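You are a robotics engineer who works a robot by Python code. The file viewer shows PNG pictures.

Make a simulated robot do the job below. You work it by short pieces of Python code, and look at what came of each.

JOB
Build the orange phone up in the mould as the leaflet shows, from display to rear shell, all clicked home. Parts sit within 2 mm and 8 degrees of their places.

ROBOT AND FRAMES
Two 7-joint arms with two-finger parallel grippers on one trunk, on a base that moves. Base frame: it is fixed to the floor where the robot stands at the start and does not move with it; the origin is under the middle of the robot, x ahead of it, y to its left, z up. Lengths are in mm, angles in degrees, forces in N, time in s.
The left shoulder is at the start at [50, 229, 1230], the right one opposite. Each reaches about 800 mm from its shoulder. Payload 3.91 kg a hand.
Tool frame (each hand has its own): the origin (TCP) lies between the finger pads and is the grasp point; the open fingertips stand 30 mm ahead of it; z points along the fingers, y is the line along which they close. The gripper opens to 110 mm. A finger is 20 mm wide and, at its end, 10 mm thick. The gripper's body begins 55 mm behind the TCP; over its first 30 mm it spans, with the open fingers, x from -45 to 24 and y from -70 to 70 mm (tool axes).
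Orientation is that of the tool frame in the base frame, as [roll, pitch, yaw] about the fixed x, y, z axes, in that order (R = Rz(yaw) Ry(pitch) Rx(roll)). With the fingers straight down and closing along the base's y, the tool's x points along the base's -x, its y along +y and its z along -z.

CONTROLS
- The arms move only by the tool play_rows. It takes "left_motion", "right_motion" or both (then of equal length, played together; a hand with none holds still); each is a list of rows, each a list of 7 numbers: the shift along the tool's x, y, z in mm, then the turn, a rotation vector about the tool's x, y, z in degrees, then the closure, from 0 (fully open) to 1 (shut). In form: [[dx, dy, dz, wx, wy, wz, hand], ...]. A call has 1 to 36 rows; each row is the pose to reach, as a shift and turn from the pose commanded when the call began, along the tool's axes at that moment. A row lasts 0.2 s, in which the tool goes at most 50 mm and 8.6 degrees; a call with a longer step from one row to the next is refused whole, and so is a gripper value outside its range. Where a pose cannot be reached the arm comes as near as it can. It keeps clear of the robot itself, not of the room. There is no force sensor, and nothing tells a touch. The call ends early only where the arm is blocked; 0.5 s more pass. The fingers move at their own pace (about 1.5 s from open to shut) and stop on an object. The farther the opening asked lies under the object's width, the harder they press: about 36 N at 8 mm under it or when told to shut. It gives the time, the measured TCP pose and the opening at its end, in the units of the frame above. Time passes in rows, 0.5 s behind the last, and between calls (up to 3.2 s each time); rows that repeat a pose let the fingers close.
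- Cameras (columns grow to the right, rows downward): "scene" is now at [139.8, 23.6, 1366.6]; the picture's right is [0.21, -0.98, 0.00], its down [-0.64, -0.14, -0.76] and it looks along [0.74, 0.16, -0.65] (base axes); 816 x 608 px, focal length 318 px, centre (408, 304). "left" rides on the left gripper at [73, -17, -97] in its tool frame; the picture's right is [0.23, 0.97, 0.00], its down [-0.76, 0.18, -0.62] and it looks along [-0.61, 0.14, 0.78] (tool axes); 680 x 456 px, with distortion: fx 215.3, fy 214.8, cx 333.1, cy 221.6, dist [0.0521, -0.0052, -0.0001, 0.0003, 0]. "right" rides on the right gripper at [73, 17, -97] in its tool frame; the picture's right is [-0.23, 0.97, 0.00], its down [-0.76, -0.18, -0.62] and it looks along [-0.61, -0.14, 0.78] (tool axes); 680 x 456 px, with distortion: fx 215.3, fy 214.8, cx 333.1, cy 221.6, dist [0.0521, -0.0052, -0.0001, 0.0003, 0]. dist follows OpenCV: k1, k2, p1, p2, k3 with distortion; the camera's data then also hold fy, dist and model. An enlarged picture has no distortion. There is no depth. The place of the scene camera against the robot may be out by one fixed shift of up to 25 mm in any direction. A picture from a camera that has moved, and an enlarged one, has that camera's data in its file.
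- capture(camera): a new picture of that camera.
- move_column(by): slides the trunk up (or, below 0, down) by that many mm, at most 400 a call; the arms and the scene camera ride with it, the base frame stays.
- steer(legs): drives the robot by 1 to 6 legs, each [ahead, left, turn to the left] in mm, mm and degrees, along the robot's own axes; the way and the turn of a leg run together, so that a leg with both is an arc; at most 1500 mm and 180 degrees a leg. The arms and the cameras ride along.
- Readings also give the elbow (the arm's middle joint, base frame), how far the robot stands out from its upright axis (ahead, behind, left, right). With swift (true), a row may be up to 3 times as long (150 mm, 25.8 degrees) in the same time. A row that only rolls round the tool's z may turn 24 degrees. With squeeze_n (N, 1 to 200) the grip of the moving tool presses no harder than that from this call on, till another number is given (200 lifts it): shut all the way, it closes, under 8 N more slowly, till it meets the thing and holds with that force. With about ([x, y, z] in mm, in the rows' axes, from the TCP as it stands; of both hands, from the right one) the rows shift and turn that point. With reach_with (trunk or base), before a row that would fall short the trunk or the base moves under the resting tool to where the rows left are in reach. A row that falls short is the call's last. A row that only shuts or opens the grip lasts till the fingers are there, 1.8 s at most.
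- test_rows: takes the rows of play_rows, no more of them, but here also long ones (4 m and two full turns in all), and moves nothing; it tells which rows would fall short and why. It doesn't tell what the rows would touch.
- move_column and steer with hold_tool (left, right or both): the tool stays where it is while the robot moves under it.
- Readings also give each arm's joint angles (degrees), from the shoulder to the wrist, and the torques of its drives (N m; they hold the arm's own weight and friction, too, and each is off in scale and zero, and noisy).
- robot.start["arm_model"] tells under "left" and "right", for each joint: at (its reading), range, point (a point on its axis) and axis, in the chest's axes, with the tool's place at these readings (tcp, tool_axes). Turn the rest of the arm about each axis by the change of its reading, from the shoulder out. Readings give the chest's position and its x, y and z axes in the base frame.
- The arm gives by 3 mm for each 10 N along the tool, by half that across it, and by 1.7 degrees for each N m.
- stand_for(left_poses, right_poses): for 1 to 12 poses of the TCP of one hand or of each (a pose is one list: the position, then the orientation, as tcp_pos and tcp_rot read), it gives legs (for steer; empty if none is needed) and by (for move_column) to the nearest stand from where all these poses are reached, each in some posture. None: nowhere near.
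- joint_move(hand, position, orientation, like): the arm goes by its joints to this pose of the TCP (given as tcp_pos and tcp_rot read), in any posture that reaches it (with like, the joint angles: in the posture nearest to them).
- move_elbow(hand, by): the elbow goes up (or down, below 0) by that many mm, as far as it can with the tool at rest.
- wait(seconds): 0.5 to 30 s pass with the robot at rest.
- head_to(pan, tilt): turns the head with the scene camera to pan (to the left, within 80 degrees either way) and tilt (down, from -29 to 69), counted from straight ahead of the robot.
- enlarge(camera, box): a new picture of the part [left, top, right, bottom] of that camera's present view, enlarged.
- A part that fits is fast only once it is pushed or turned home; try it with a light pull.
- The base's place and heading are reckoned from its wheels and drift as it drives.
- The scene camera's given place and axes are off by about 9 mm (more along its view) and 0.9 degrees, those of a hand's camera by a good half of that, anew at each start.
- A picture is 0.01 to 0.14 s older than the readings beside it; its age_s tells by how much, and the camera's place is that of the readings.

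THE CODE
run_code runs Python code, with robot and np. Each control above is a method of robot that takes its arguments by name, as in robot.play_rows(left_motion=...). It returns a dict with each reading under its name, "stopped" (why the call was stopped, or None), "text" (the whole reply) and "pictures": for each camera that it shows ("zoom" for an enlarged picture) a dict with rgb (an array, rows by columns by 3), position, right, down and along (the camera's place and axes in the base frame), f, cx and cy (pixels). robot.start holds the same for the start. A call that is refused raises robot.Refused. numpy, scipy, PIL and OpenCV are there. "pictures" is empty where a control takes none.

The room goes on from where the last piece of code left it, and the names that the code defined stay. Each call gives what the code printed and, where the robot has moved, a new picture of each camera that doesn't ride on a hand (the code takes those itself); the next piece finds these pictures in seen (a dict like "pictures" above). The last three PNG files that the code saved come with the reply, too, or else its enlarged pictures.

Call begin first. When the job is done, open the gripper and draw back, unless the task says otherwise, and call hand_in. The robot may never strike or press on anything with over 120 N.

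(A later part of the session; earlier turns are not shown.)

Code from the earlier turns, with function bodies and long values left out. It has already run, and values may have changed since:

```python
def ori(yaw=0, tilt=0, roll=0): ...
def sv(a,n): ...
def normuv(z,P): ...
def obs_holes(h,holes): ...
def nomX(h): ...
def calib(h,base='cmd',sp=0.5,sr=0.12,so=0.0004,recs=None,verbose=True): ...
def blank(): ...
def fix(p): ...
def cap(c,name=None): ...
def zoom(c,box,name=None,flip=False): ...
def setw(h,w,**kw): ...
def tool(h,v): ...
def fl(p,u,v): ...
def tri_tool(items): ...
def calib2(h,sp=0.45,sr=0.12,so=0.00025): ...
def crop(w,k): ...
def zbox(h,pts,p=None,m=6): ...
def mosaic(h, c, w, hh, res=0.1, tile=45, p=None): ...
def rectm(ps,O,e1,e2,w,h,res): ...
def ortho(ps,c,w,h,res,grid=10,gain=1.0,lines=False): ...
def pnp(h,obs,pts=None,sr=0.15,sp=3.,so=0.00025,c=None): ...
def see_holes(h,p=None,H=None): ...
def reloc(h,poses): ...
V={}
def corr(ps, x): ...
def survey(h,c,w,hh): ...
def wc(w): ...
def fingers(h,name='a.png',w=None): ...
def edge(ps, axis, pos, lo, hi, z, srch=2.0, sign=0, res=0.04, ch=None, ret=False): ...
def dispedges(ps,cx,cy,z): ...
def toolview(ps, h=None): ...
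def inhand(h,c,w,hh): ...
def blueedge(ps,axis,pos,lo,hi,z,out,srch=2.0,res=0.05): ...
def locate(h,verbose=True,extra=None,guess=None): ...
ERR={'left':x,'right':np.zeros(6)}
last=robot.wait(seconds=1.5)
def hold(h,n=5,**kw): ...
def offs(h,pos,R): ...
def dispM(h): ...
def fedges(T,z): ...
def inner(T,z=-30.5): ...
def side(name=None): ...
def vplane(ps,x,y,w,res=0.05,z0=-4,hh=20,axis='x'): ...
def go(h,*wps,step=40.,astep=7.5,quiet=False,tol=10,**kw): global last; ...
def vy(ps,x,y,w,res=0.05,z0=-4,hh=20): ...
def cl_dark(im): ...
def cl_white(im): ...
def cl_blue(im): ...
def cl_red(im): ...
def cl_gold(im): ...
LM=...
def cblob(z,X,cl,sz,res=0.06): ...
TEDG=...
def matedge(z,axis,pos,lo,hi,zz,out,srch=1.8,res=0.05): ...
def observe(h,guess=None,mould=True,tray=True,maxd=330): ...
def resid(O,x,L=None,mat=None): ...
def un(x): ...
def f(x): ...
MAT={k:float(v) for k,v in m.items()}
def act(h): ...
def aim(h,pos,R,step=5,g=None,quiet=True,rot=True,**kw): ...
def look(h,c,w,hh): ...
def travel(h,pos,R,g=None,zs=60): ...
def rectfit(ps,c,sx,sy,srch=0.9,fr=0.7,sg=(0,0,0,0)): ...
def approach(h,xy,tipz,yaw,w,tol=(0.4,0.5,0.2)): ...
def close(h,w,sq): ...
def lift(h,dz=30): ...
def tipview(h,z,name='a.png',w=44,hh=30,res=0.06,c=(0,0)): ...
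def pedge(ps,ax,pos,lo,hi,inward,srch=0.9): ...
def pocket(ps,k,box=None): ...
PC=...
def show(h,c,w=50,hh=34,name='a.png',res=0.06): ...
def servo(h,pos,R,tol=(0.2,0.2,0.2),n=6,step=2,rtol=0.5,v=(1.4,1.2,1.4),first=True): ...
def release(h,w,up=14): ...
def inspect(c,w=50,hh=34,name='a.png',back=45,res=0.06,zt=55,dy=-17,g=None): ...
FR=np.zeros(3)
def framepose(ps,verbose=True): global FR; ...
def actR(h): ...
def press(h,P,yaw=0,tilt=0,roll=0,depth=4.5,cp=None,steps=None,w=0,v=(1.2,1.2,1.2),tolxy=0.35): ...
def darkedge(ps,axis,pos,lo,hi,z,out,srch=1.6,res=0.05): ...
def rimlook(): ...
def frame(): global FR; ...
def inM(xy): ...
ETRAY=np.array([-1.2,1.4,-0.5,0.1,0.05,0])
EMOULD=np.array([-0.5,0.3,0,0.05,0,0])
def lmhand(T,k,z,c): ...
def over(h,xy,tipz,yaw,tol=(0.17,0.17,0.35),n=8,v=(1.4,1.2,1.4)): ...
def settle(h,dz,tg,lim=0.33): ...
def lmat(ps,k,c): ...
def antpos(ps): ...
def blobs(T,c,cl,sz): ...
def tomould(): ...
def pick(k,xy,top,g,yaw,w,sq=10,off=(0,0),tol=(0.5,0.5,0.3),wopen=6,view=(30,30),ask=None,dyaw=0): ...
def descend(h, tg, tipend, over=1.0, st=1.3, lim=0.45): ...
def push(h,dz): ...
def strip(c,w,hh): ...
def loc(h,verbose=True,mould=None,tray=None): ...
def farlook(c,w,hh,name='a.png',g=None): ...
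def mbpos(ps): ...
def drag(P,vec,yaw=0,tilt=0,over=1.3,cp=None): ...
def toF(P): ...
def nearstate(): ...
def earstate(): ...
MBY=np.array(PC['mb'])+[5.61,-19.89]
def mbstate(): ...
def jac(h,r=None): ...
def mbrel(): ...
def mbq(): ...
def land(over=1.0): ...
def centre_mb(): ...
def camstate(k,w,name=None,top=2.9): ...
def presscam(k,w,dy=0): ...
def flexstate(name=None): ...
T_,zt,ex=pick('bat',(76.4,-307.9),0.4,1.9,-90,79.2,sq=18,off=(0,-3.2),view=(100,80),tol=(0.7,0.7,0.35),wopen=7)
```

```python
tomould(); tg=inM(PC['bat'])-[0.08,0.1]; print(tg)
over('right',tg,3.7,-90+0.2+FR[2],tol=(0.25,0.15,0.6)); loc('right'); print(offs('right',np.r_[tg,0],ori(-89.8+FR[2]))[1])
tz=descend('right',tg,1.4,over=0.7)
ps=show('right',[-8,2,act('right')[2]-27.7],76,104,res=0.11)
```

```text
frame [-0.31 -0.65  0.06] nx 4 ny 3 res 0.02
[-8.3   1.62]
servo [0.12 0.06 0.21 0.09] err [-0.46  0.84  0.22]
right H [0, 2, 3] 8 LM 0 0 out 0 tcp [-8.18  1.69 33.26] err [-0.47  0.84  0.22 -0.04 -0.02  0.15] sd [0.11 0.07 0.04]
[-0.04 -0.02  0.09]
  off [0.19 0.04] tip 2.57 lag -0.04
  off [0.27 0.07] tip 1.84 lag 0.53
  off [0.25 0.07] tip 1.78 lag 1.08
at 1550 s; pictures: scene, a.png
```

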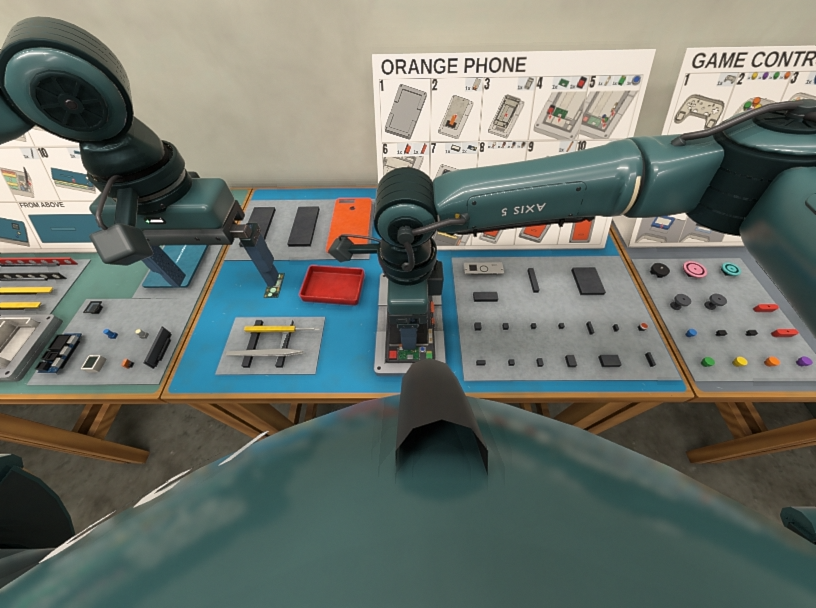

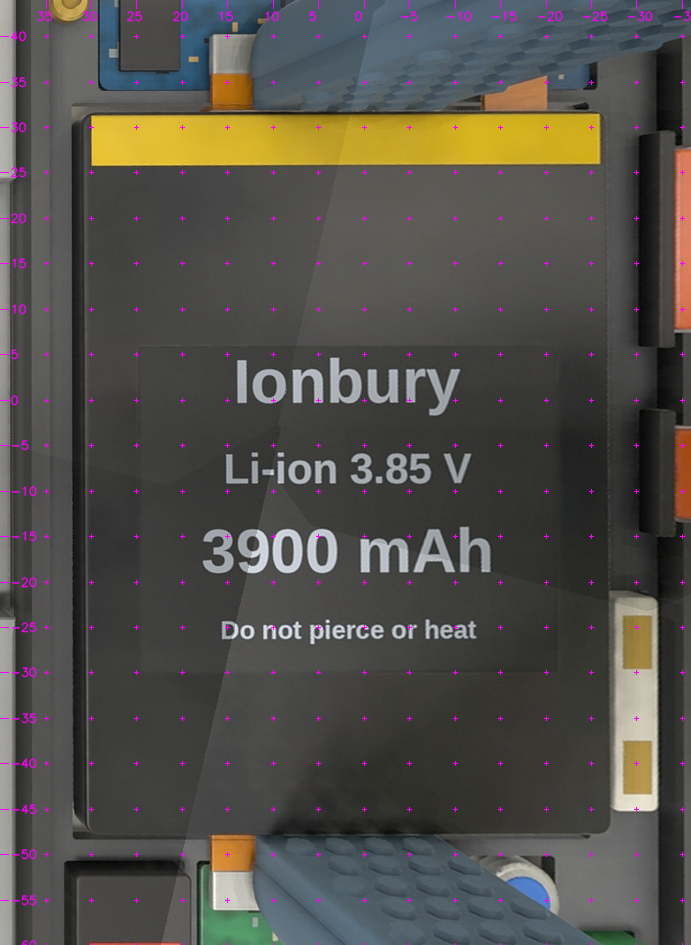

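```python
release('right',83.5)
def batstate(name=None):
    travel('right',[40,-15,62],ori(0),0.,zs=62); hold('right',3); loc('right',verbose=False); ps=look('right',[30,2,2.8],66,30); c=inM(PC['bat'])
    L=edge(ps,'y',c[1]+27.9,c[0]+35,c[0]+38,2.85,1.2,-1,ch=[1,0,-1]); R=edge(ps,'y',c[1]-27.9,c[0]+35,c[0]+38,2.85,1.2,1,ch=[1,0,-1])
    xs=[edge(ps,'x',c[0]+33.8,c[1]+a,c[1]+a+8,2.85,2.2,1,ch=[1,0,-1]) for a in (-26,18)]
    b=blobs(look('right',[54,-19,0.25],24,22),[*inM(MBY),0.25],cl_gold,(10.8,11.9))
    if name: sv(ortho(ps,[33,2,1.5],70,26,0.06,grid=5,gain=1.3),name)
    frame(); print('bat y',(toF([29,(L+R)/2])[1]-2.38).round(2),'w',(L-R).round(2),'x',[(toF([x_,c[1]+a+4])[0]-33.8+7.9).round(2) for x_,a in zip(xs,(-26,18))],'mb',toF(b[0])-MBY if b else None)
batstate('b.png')
press('right',[-8,2,2.85],0,0,steps=[0.8,3,6.5],tolxy=0.8); batstate()
press('right',[43.5,-17.5,1.5],0,0,steps=[0.8,3,6],tolxy=0.5,v=(1.2,1.2,1.2)); batstate()
drag([-8,2,2.9],[2.5,2.5]); batstate('a.png')
```

```text
opened 83.3
frame [ 0.28 -0.53  0.05] nx 4 ny 6 res 0.03
bat y 0.29 w 55.82 x [np.float64(0.07), np.float64(0.06)] mb [-0.25 -0.18]
servo [ 0.31  1.14  0.03 -0.12] [ 0.13  0.02 -0.   -0.12] err [-0.77  1.04 -0.08]
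  over 0.8 contact [-7.7   2.11  3.18] tq [11.43, -1.34, 6.4]
  over 3 contact [-7.66  2.1   3.09] tq [10.44, -0.91, 5.39]
  over 6.5 contact [-7.61  2.25  2.96] tq [8.55, -1.01, 3.02]
frame [ 0.34 -0.09 -0.  ] nx 4 ny 8 res 0.04
bat y 0.03 w 55.83 x [np.float64(0.06), np.float64(0.05)] mb [-0.32 -0.2 ]
servo [-0.27  0.84 -0.03 -0.07] [-0.14 -0.5  -0.17 -0.06] err [-0.64  0.7   0.21]
  over 0.8 contact [ 43.44 -18.03   1.84] tq [12.19, -0.89, 6.1]
  over 3 contact [ 43.45 -17.99   1.7 ] tq [11.21, -1.11, 5.45]
  over 6 contact [ 43.46 -18.01   1.55] tq [9.08, -1.09, 3.43]
frame [ 0.32 -0.05  0.  ] nx 4 ny 8 res 0.03
bat y 0.04 w 55.83 x [np.float64(0.1), np.float64(0.09)] mb [-0.28 -0.2 ]
servo [ 0.2  -0.52 -0.03 -0.09] [-0.33 -0.08  0.33 -0.09] err [-0.49  0.94  0.5 ]
 touch [-8.14  1.8   3.14]
 dragged [-7.14  3.12  3.14]
frame [ 0.35  0.01 -0.02] nx 4 ny 8 res 0.02
bat y 0.08 w 55.85 x [np.float64(0.18), np.float64(0.18)] mb [-0.25 -0.18]
at 1611 s; pictures: scene, b.png, a.png
```

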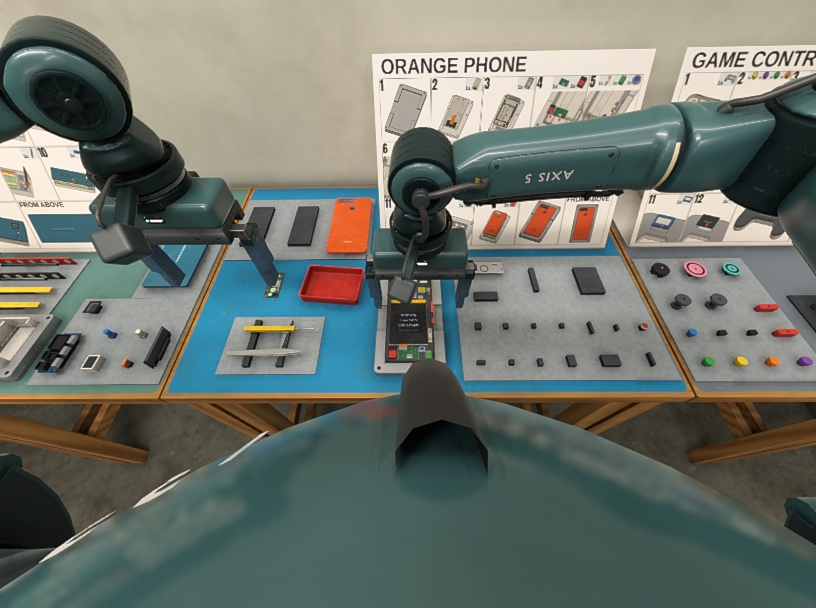

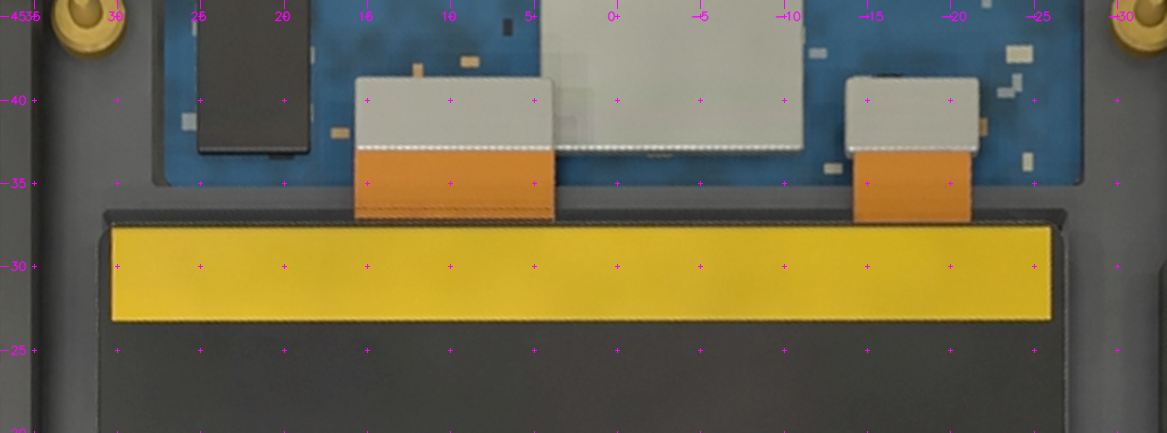

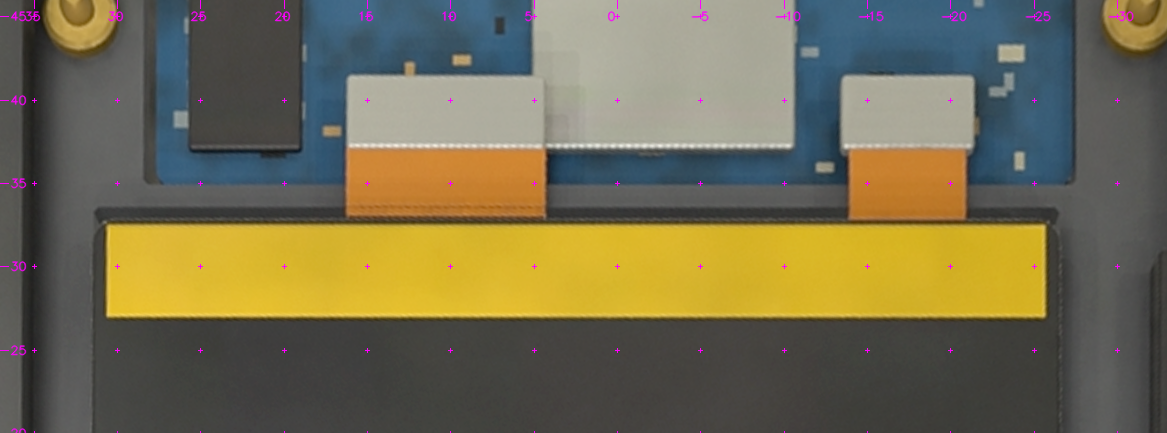

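```python
mbstate(); press('right',[44.5,-3,0.35],0,10,steps=[0.8,3,7],tolxy=0.6,v=(1.0,1.2,1.2)); mbstate()
drag([44.5,-4,0.35],[0,2.0],tilt=10); mbstate(); blank()
```

```text
right H [2, 3] 8 LM 1 3 out 0 tcp [104.19 -26.07  58.29] err [-0.81  0.43  0.29  0.13  0.    0.04] sd [0.17 0.11 0.1 ]
frame [ 0.33 -0.   -0.01] nx 4 ny 8 res 0.02
mb [-0.22 -0.19]
servo [ 0.73  0.84  0.11 -0.08] [ 0.77 -0.75  0.14 -0.08] [-0.84 -0.11  0.11 -0.1 ] [ 0.1  -0.07  0.14 -0.09] err [-0.35  0.64  0.27]
  over 0.8 contact [44.62 -3.13  0.4 ] tq [12.27, -0.44, 6.39]
  over 3 contact [44.63 -3.08  0.2 ] tq [10.3, -0.68, 4.59]
  over 7 contact [44.46 -2.86  0.22] tq [7.2, -1.49, 2.45]
right H [2, 3] 8 LM 1 3 out 0 tcp [104.09 -25.44  58.68] err [-0.91  1.06  0.68 -0.    0.03 -0.04] sd [0.17 0.11 0.1 ]
frame [-0.44 -0.03  0.  ] nx 2 ny 6 res 0.03
mb [-0.48  0.21]
servo [-0.21  0.32 -0.47 -0.09] err [-1.05  0.4  -0.07]
 touch [44.66 -3.46  0.29]
 dragged [43.87 -1.68  0.36]
right H [2, 3] 8 LM 1 3 out 0 tcp [102.54 -25.58  57.85] err [-2.46  0.92 -0.15  0.01  0.06 -0.09] sd [0.17 0.1  0.1 ]
frame [-0.43  0.   -0.02] nx 2 ny 6 res 0.02
mb [-0.29  0.43]
at 1674 s; pictures: scene, n.png
```

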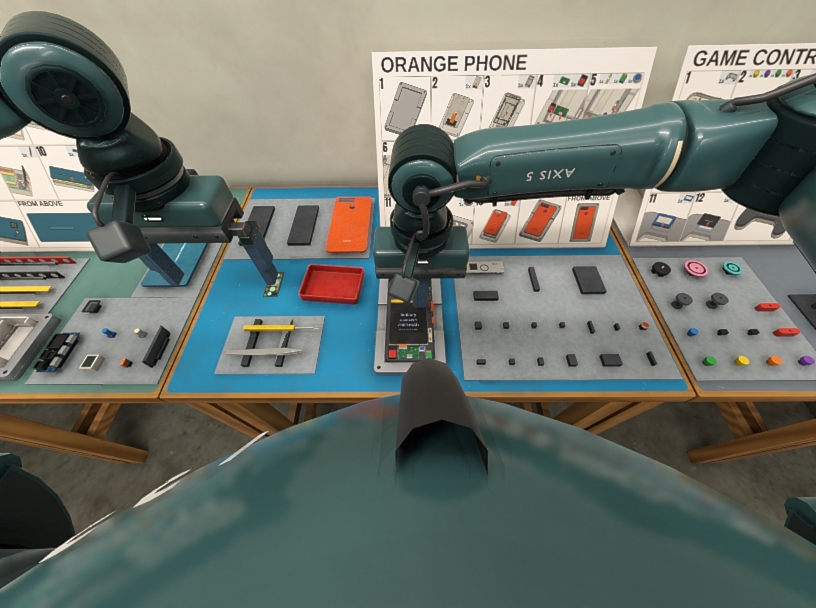

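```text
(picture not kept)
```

```python
ps=farlook([45,0,1.6],76,16,None); V['posts']=ps
pp=[blobs(ps,[*inM((44.75,y)),1.6],cl_gold,(4.4,4.4)) for y in (32.2,-31.4)]; print([None if b is None else (toF(b[0]),b[1]) for b in pp])
ERR['right']=ETRAY.copy(); travel('right',[60,-110,70],ori(0),0.,zs=70); hold('right'); loc('right')
ps=look('right',[138,-150,-12],140,12); eb=[matedge(z,'x',138,a,a+16,MAT['z'],1,srch=2.5) for a in (-110,-180,-200) for z in ps[1:]]; eb=[e for e in eb if e]; print(eb)
if eb: MAT['B']=float(np.mean(eb))
TEDG=[e for e in TEDG if e[0]!='B']+[('B','x',a,a+16,1) for a in (-105,-130,-185,-215,-250,-290)]+[('L','y',a,a+12,1) for a in (70,110,122)]
travel('right',[100,-140,62],ori(-45),wc(32),zs=62)
T_,zt,ex=pick('plate',(104.3,-131.3),-2.95,1.45,-90,24.6,sq=12,off=(0,-12),view=(34,80),tol=(0.5,0.6,0.25))
sv(ortho(T_,[ex[0],0,zt],34,76,0.07,grid=5,gain=1.2),'a.png')
```

```text
right H [2, 3] 9 LM 1 3 out 0 tcp [103.99 -16.13  58.27] err [-1.01  0.87  0.27  0.02  0.03 -0.08] sd [0.16 0.1  0.11]
[(array([44.72, 32.18]), (4.38, 4.38)), (array([ 44.78, -31.3 ]), (4.38, 4.32))]
right H [2, 3] 5 LM 1 3 out 0 tcp [  58.49 -108.69   69.4 ] err [-1.51  1.31 -0.6   0.08  0.08  0.03] sd [0.28 0.15 0.23]
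[np.float64(137.96331875777113), np.float64(137.9434024153916), np.float64(137.93694188455888), np.float64(137.9263268590995), np.float64(137.92384939239255)]
servo [ 0.01  0.33  0.2  -0.  ] err [-2.24  1.63 -0.07]
right H [] 0 LM 1 10 out 0 tcp [ 104.31 -142.97   25.11] err [-2.24  1.64 -0.1   0.02  0.17 -0.01] sd [0.08 0.13 0.26]
width 24.6 24.6 top in hand -28.1 g 1.25 expected [-11.67  -0.01]
at 1692 s; pictures: scene, a.png
```

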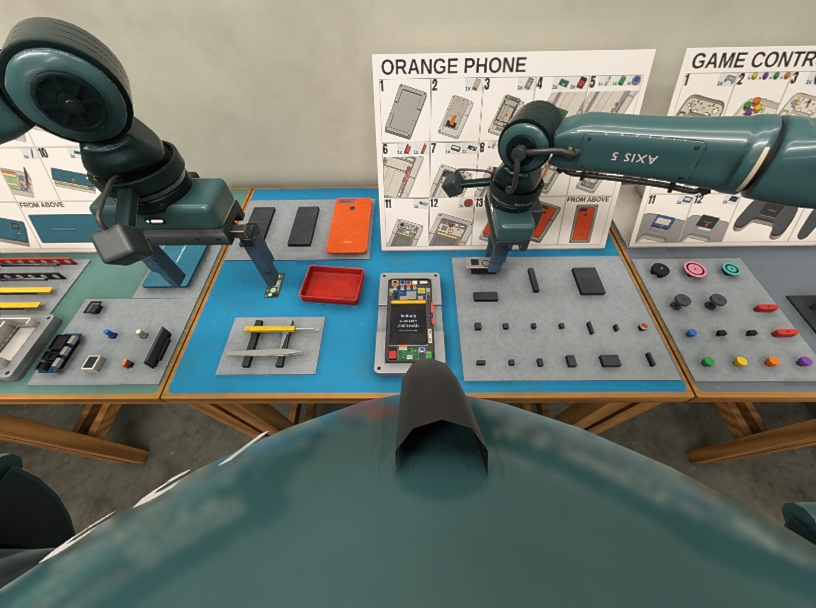

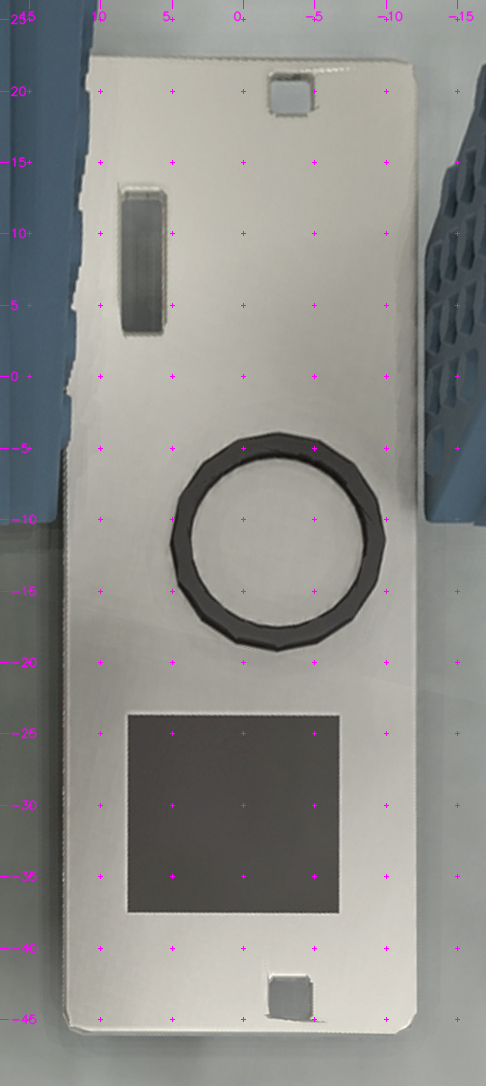

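```python
tomould(); tg=inM((44.75+3.35,32.18-43.28)); print(tg)
over('right',tg,5.2,-90+FR[2],tol=(0.15,0.15,0.6),v=(-1.2,-1.0,1.4)); loc('right'); print(offs('right',np.r_[tg,0],ori(-90+FR[2]))[1])
tz=descend('right',tg,3.4,over=0.1)
ps=show('right',[47,0,act('right')[2]-28.6],78,34)
```

```text
frame [-0.41  0.   -0.01] nx 1 ny 7 res 0.02
[ 47.69 -11.1 ]
servo [ 0.16 -0.14 -0.51  0.06] [ 0.1  -0.12  0.5   0.05] err [-0.88  0.9   0.98]
right H [0, 1, 2, 3] 10 LM 0 7 out 0 tcp [ 47.79 -11.21  35.05] err [-0.89  0.91  0.99 -0.01  0.02  0.1 ] sd [0.06 0.06 0.09]
[-0.01  0.02  0.06]
  off [ 0.09 -0.17] tip 3.55 lag -0.85
  off [ 0.07 -0.05] tip 3.25 lag -0.05
at 1708 s; pictures: scene, a.png
```

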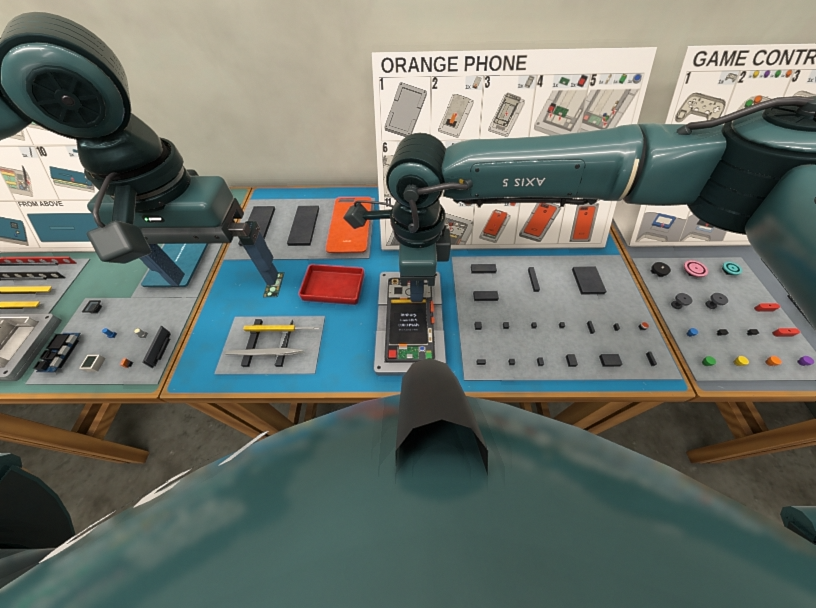

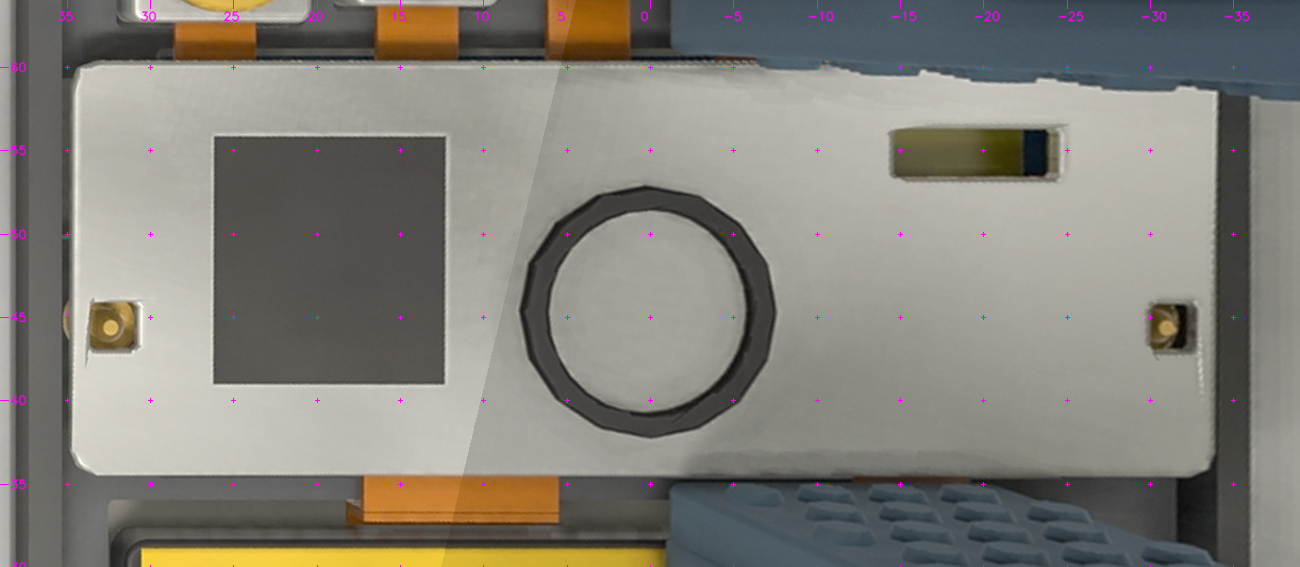

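```python
import inspect
loc('right'); print(act('right'), last['right_grip_width'])
```

```text
right H [0, 1, 2, 3] 10 LM 0 7 out 0 tcp [ 47.76 -11.16  32.59] err [-0.92  0.96  0.93  0.02 -0.07  0.08] sd [0.06 0.06 0.08]
[ 47.76 -11.16  32.59] 24.6
at 1708 s; pictures: 12164_zoom.png, 12165_zoom.png, 12166_zoom.png
```

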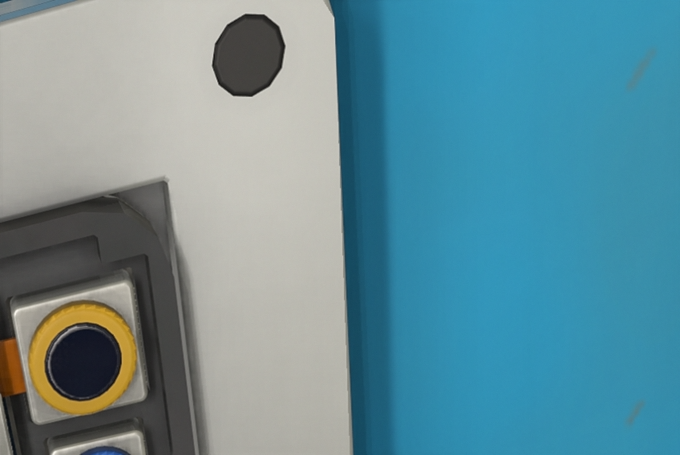

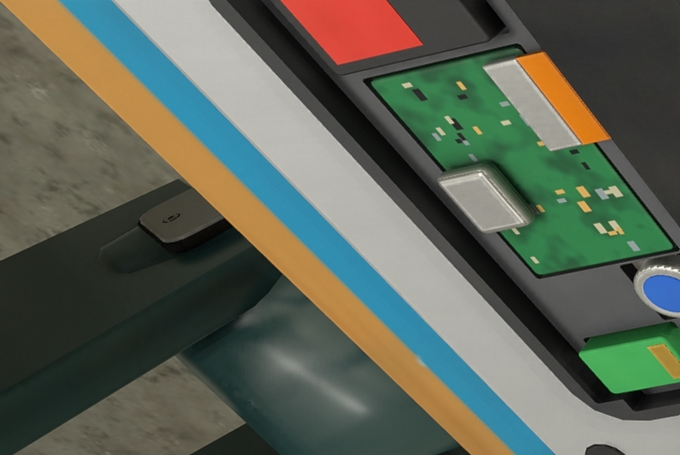

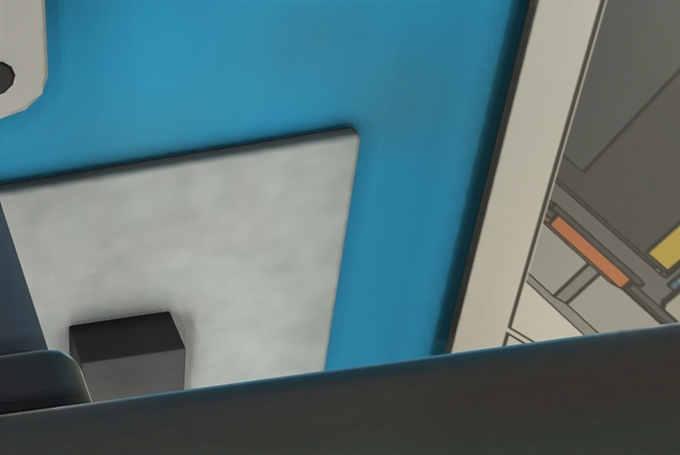

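```python
release('right',28.8)
loc('right')
show('right',[48,0,2.6],84,44,'a.png',0.08)
```

```text
opened 28.4
right H [0, 1, 3] 8 LM 0 5 out 0 tcp [ 48.03 -11.21  45.06] err [-0.64  0.91 -0.6   0.01 -0.16  0.05] sd [0.08 0.08 0.1 ]
at 1710 s; pictures: scene, a.png
```

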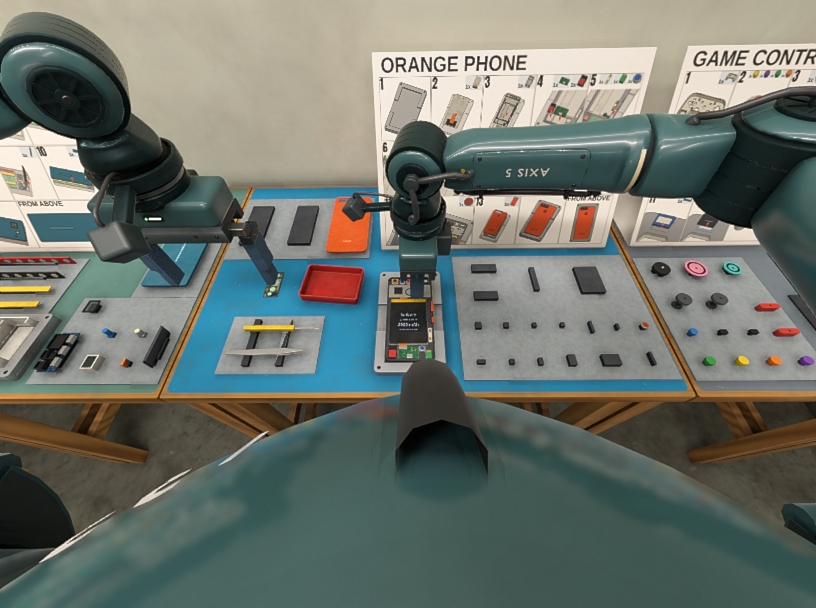

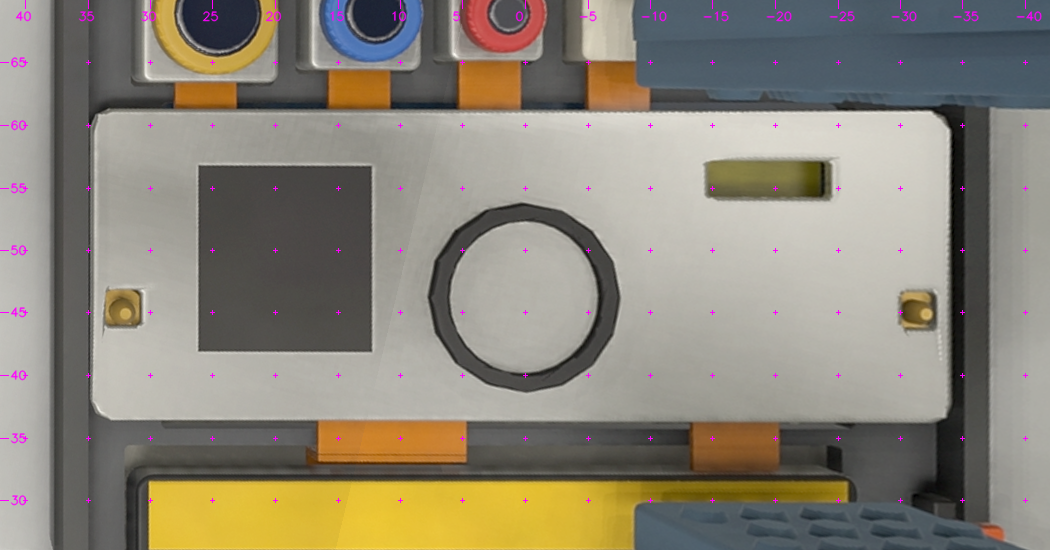

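```python
tomould()
ps=show('right',[48,0,2.6],84,44,'a.png',0.08)
o=rectfit(ps,[48.5,0.4,2.6],24.7,68.4,srch=1.2)
print(PC.keys())
```

```text
frame [ 0.33 -0.02  0.01] nx 2 ny 7 res 0.02
{'N': 36.23, 'F': 60.95, 'R': -33.98, 'L': 34.65, 'cx': 48.59, 'cy': 0.33, 'sx': 24.71, 'sy': 68.63} yaw [ 1.    0.74  0.01 -0.37]
dict_keys(['spk', 'sub', 'vib', 'jack', 'ant', 'bat', 'mb', 'camY', 'camB', 'camR', 'camW', 'ear', 'pow', 'vol', 'flex'])
at 1716 s; pictures: scene, a.png
```

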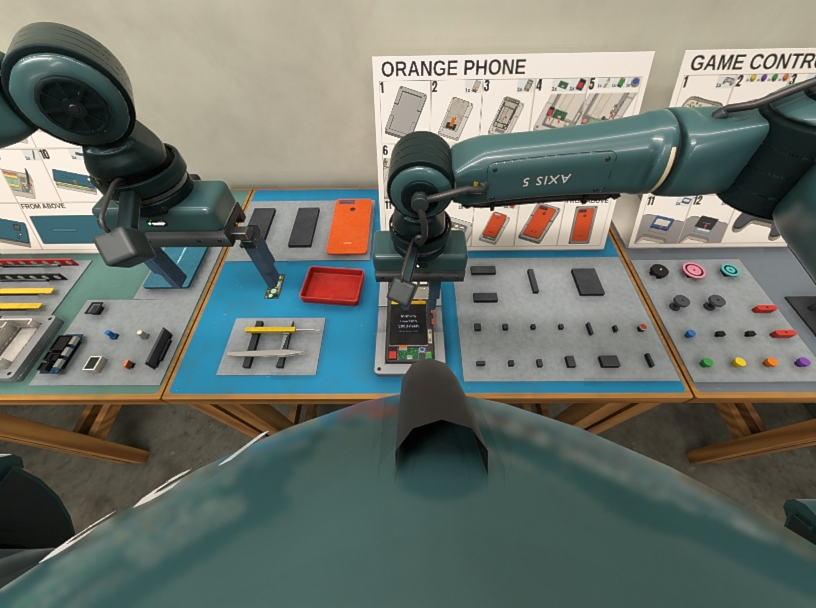

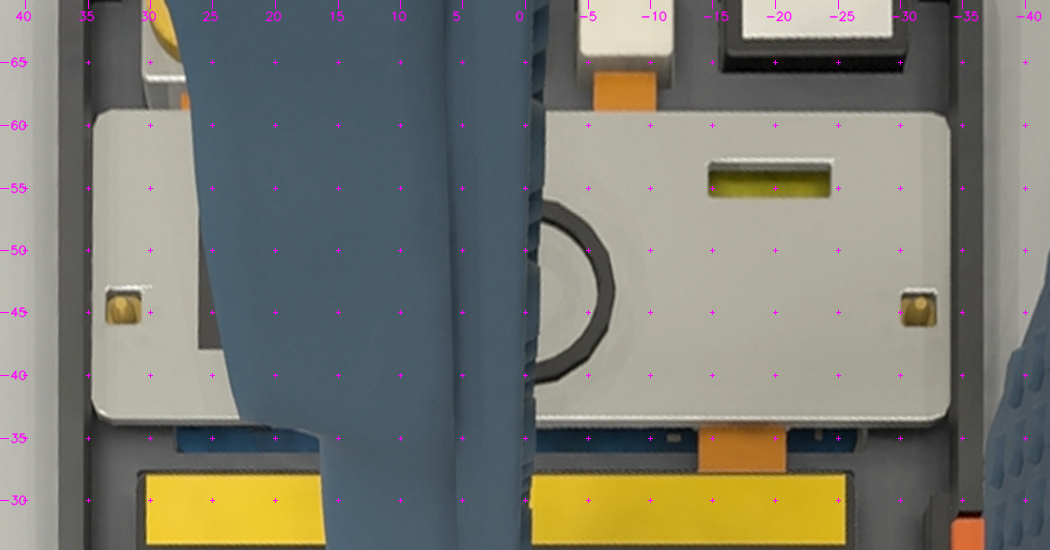

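```python
def platem(name='a.png'):
    travel('right',[70,-17,58],ori(0),1.0,zs=58); hold('right',3); loc('right',verbose=False); ps=show('right',[48,0,2.6],84,44,name,0.08)
    return ps
press('right',[48.6,0.4,3.5],steps=[0.8,3,6],tolxy=0.6)
press('right',[48.6,18.5,2.6],steps=[0.8,3,6],tolxy=0.6)
press('right',[48.6,-17.8,2.6],steps=[0.8,3,6],tolxy=0.6)
frame()
ps=farlook([48,0,2.6],84,44); o=rectfit(ps,[48.5,0.4,2.6],24.7,68.4,srch=1.2)
```

```text
servo [-0.29 -0.05  0.56  0.14] err [-1.22  0.85  0.39]
  over 0.8 contact [48.29  0.14  3.67] tq [13.01, -0.65, 7.01]
  over 3 contact [48.18  0.18  3.58] tq [12.03, -0.69, 5.93]
  over 6 contact [48.17  0.15  3.46] tq [9.82, -1.13, 4.07]
servo [ 0.8   0.6  -0.49 -0.4 ] [-0.15 -0.25  0.22 -0.41] err [-0.5   0.74  0.43]
  over 0.8 contact [48.38 18.16  2.67] tq [12.19, -0.86, 6.34]
  over 3 contact [48.33 18.12  2.58] tq [11.37, -1.09, 5.16]
  over 6 contact [48.34 18.13  2.52] tq [9.03, -1.23, 3.01]
servo [ 0.35 -0.18  0.01  0.13] err [-0.81  0.52  0.53]
  over 0.8 contact [ 48.89 -17.92   2.95] tq [12.45, -1.52, 6.74]
  over 3 contact [ 49.1  -17.83   2.8 ] tq [9.63, -1.93, 5.14]
  over 6 contact [ 49.11 -17.85   2.69] tq [9.03, -1.13, 3.39]
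frame [ 0.37  0.   -0.  ] nx 2 ny 6 res 0.03
right H [2, 3] 9 LM 0 8 out 0 tcp [103.64 -16.1   58.5 ] err [-1.36  0.9   0.5  -0.03  0.08 -0.27] sd [0.15 0.12 0.11]
{'N': 36.14, 'F': 60.84, 'R': -33.78, 'L': 34.72, 'cx': 48.49, 'cy': 0.47, 'sx': 24.71, 'sy': 68.51} yaw [-0.3   0.21 -1.14 -0.01]
at 1751 s; pictures: scene, a.png
```

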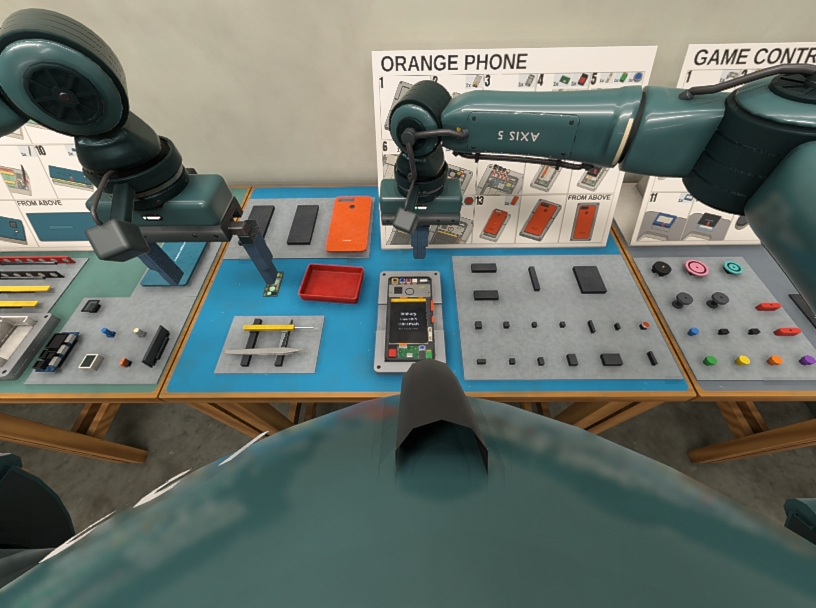

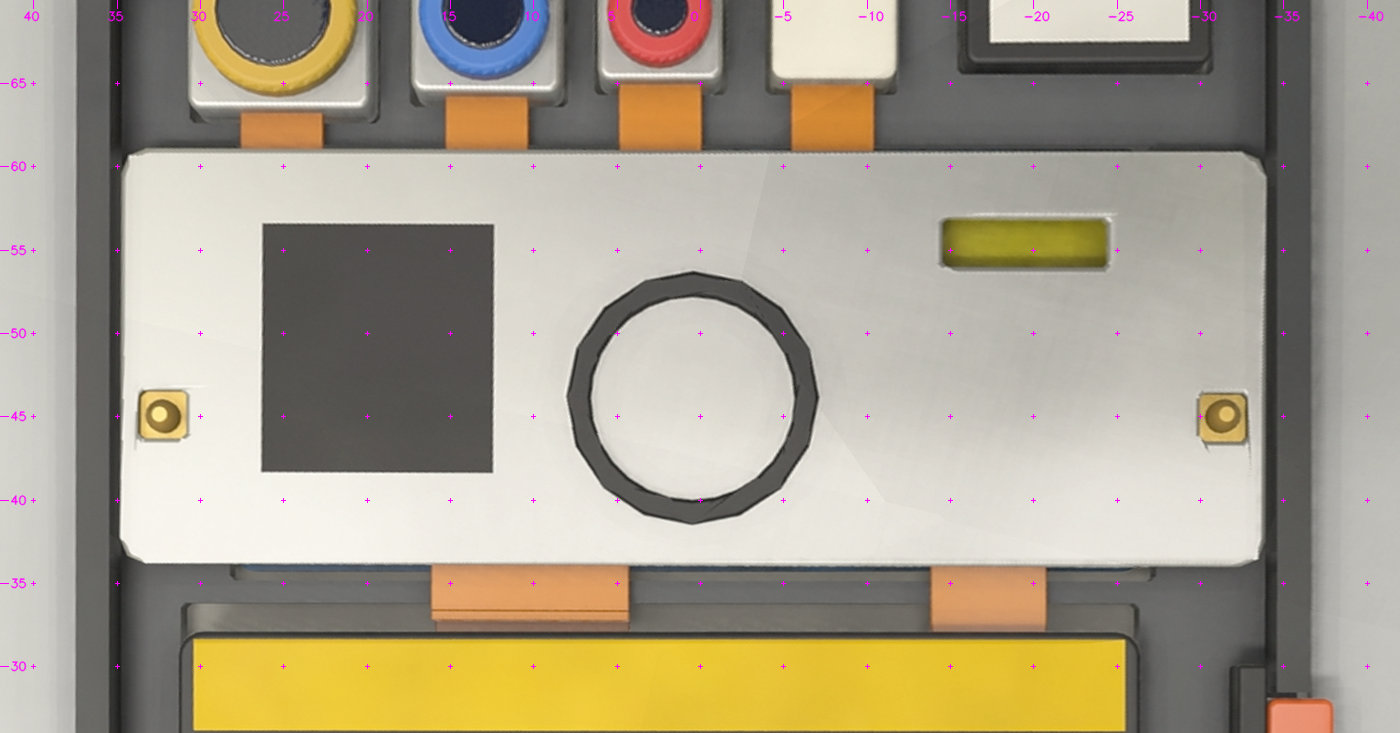

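```python
drag([48.6,18.5,2.6],(-2.2,0),over=1.3)
frame()
ps=farlook([48,0,2.6],84,44); o=rectfit(ps,[48.2,0.4,2.6],24.7,68.4,srch=1.2); print(toF([o['cx'],o['cy']]))
```

```text
servo [ 0.27 -0.23 -0.57  0.14] [-0.74 -0.21  0.44  0.15] [0.4  0.57 0.05 0.14] err [-0.28  0.92  0.3 ]
 touch [49.01 18.9   2.66]
 dragged [47.36 18.98  2.69]
frame [-0.42  0.02 -0.01] nx 2 ny 6 res 0.03
right H [2, 3] 9 LM 0 9 out 0 tcp [102.97 -16.24  58.12] err [-2.03  0.76  0.12  0.01  0.08 -0.31] sd [0.15 0.12 0.1 ]
{'N': 35.38, 'F': 60.08, 'R': -33.79, 'L': 34.71, 'cx': 47.73, 'cy': 0.46, 'sx': 24.7, 'sy': 68.5} yaw [-0.33  0.19 -1.14  0.  ]
[48.14  0.46]
at 1768 s; pictures: scene, a.png
```

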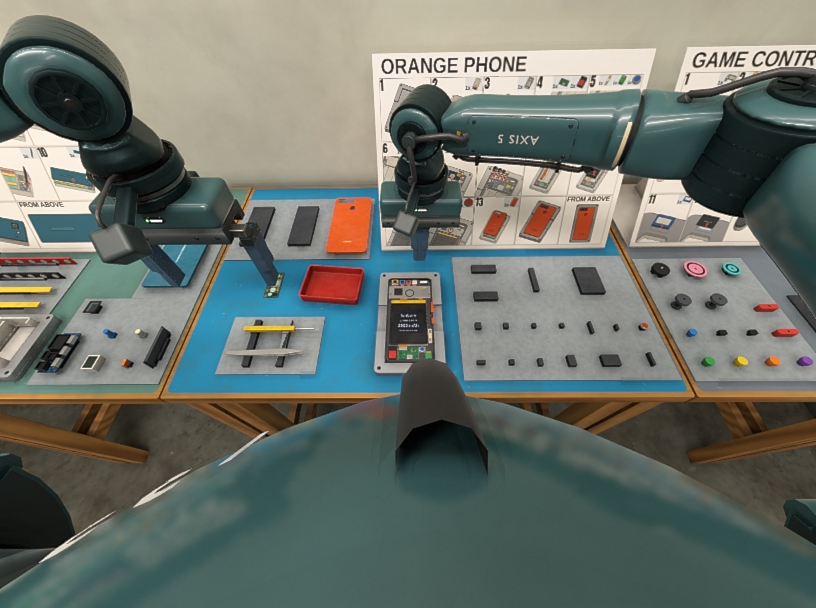

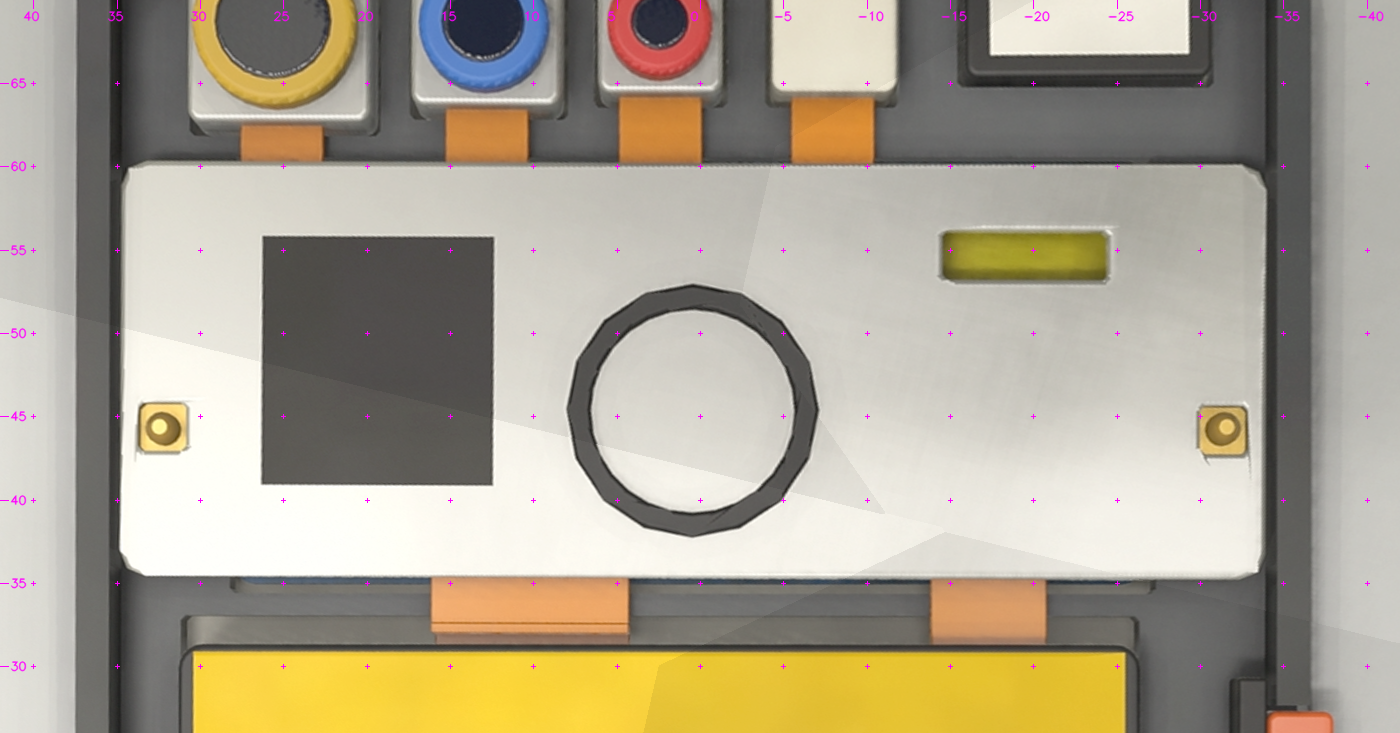

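```python
ERR['right']=ETRAY.copy()
travel('right',[0,-350,70],ori(0),wc(18),zs=70); hold('right',3); loc('right')
ps=show('right',[-16.9,-363,-1.3],30,24,'a.png',0.04)
z=robot.enlarge(camera='scene',box=[455,185,615,255])['pictures']['zoom']; sv(z['rgb'],'b.png')
print(LM)
```

```text
right H [] 0 LM 1 0 out 0 tcp [  -2.08 -346.81   68.87] err [-2.08  3.19 -1.13  0.05  0.03 -0.12] sd [0.64 0.43 1.57]
{'fp': [array([ -16.89, -362.97,   -1.32]), <function cl_red at 0x7f275c5994e0>, (9.5, 9.5)]}
at 1772 s; pictures: scene, a.png, b.png
```

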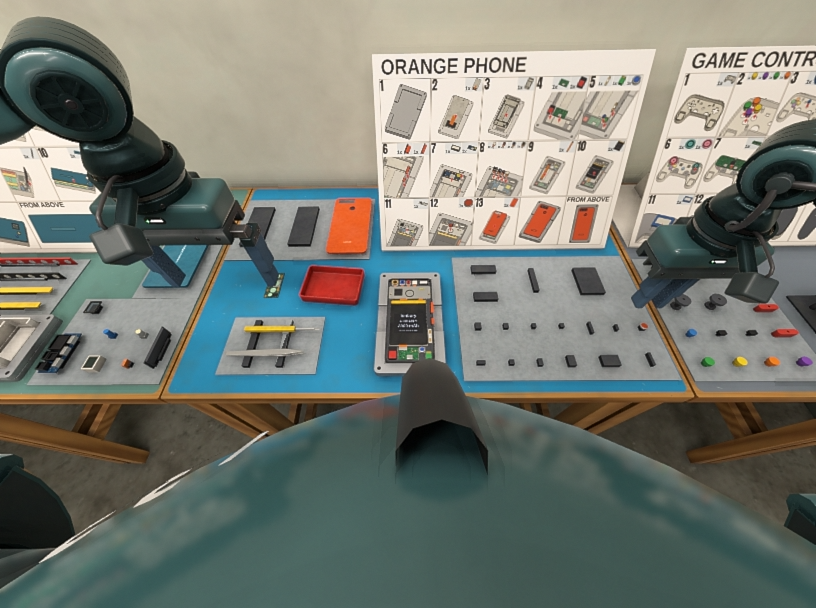

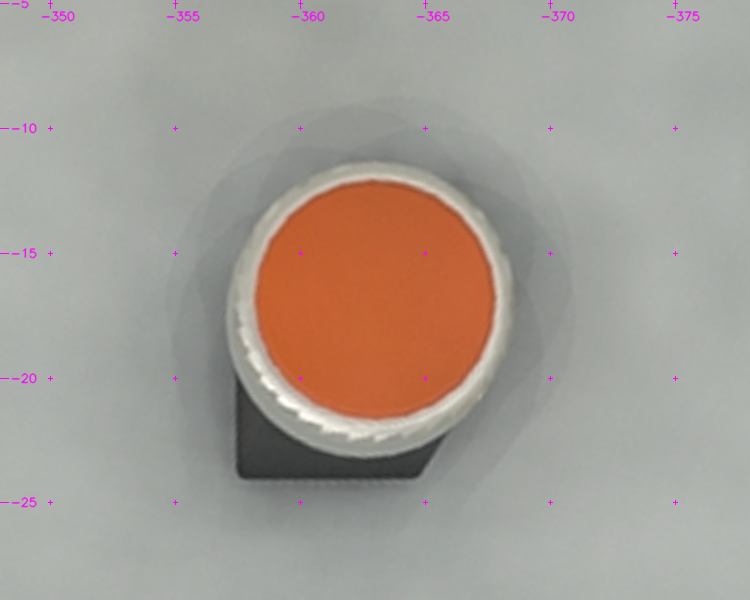

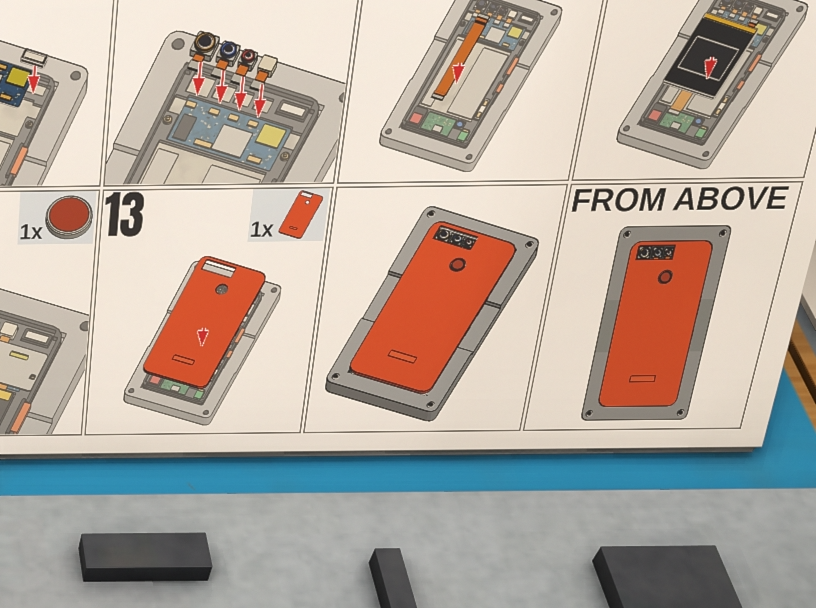

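```python
src=inspect.getsource(loc); print(src)
p=cap('right'); sv(p['rgb'],'a.png')
z=robot.enlarge(camera='scene',box=[378,185,498,255])['pictures']['zoom']; sv(z['rgb'],'b.png')
```

```text
at 1772 s; pictures: a.png, b.png
```

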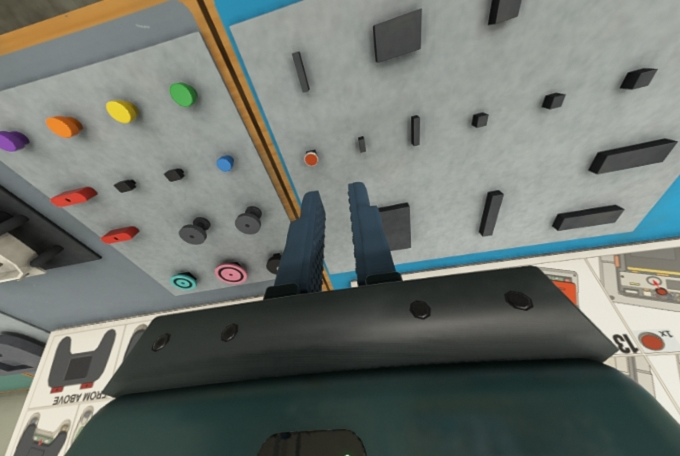

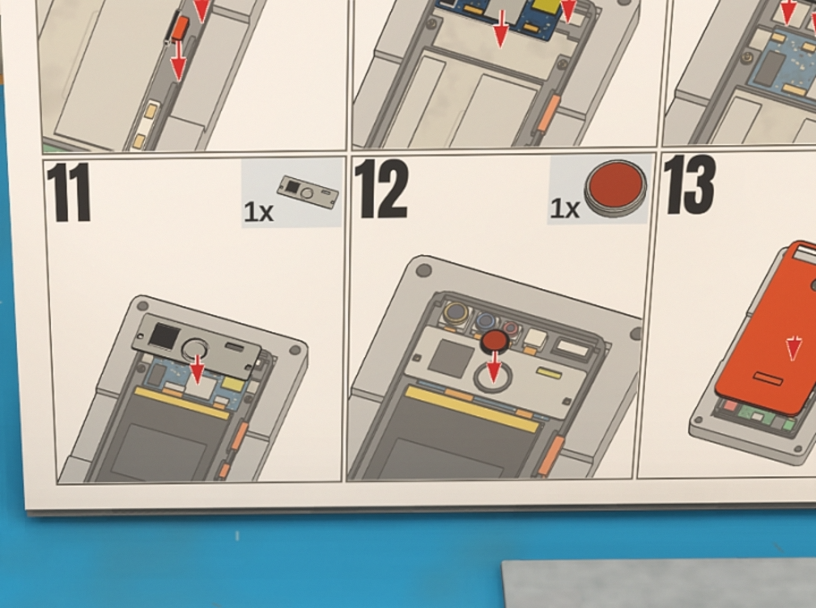

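```python
print(MAT,TEDG,ETRAY,EMOULD)
loc('right')
ps=look('right',[-16.9,-363,-12],10,10)
sv(ortho(ps[:1],[-10,-280,MAT['z']],320,300,0.35,grid=20),'a.png')
```

```text
{'F': -100.40762348942131, 'B': 137.93876786184273, 'L': -77.70294863425455, 'R': -387.6993674578675, 'z': -12.05425278356873, 'th': 1.474277794426055, 'yaw': 0.007131811238547503} [('F', 'x', -370, -354, -1), ('F', 'x', -325, -309, -1), ('F', 'x', -280, -264, -1), ('F', 'x', -235, -219, -1), ('F', 'x', -190, -174, -1), ('F', 'x', -145, -129, -1), ('L', 'y', -90, -74, 1), ('L', 'y', -45, -29, 1), ('L', 'y', 0, 16, 1), ('L', 'y', 45, 61, 1), ('L', 'y', 90, 106, 1), ('R', 'y', -90, -74, -1), ('R', 'y', -45, -29, -1), ('R', 'y', 0, 16, -1), ('R', 'y', 45, 61, -1), ('R', 'y', 90, 106, -1), ('B', 'x', -105, -89, 1), ('B', 'x', -130, -114, 1), ('B', 'x', -185, -169, 1), ('B', 'x', -215, -199, 1), ('B', 'x', -250, -234, 1), ('B', 'x', -290, -274, 1), ('L', 'y', 70, 82, 1), ('L', 'y', 110, 122, 1), ('L', 'y', 122, 134, 1)] [-1.2   1.4  -0.5   0.1   0.05  0.  ] [-0.5   0.3   0.    0.05  0.    0.  ]
right H [] 0 LM 1 3 out 0 tcp [  -2.03 -346.85   68.81] err [-2.03  3.15 -1.19  0.05  0.02 -0.26] sd [0.43 0.28 0.96]
at 1772 s; pictures: a.png
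```

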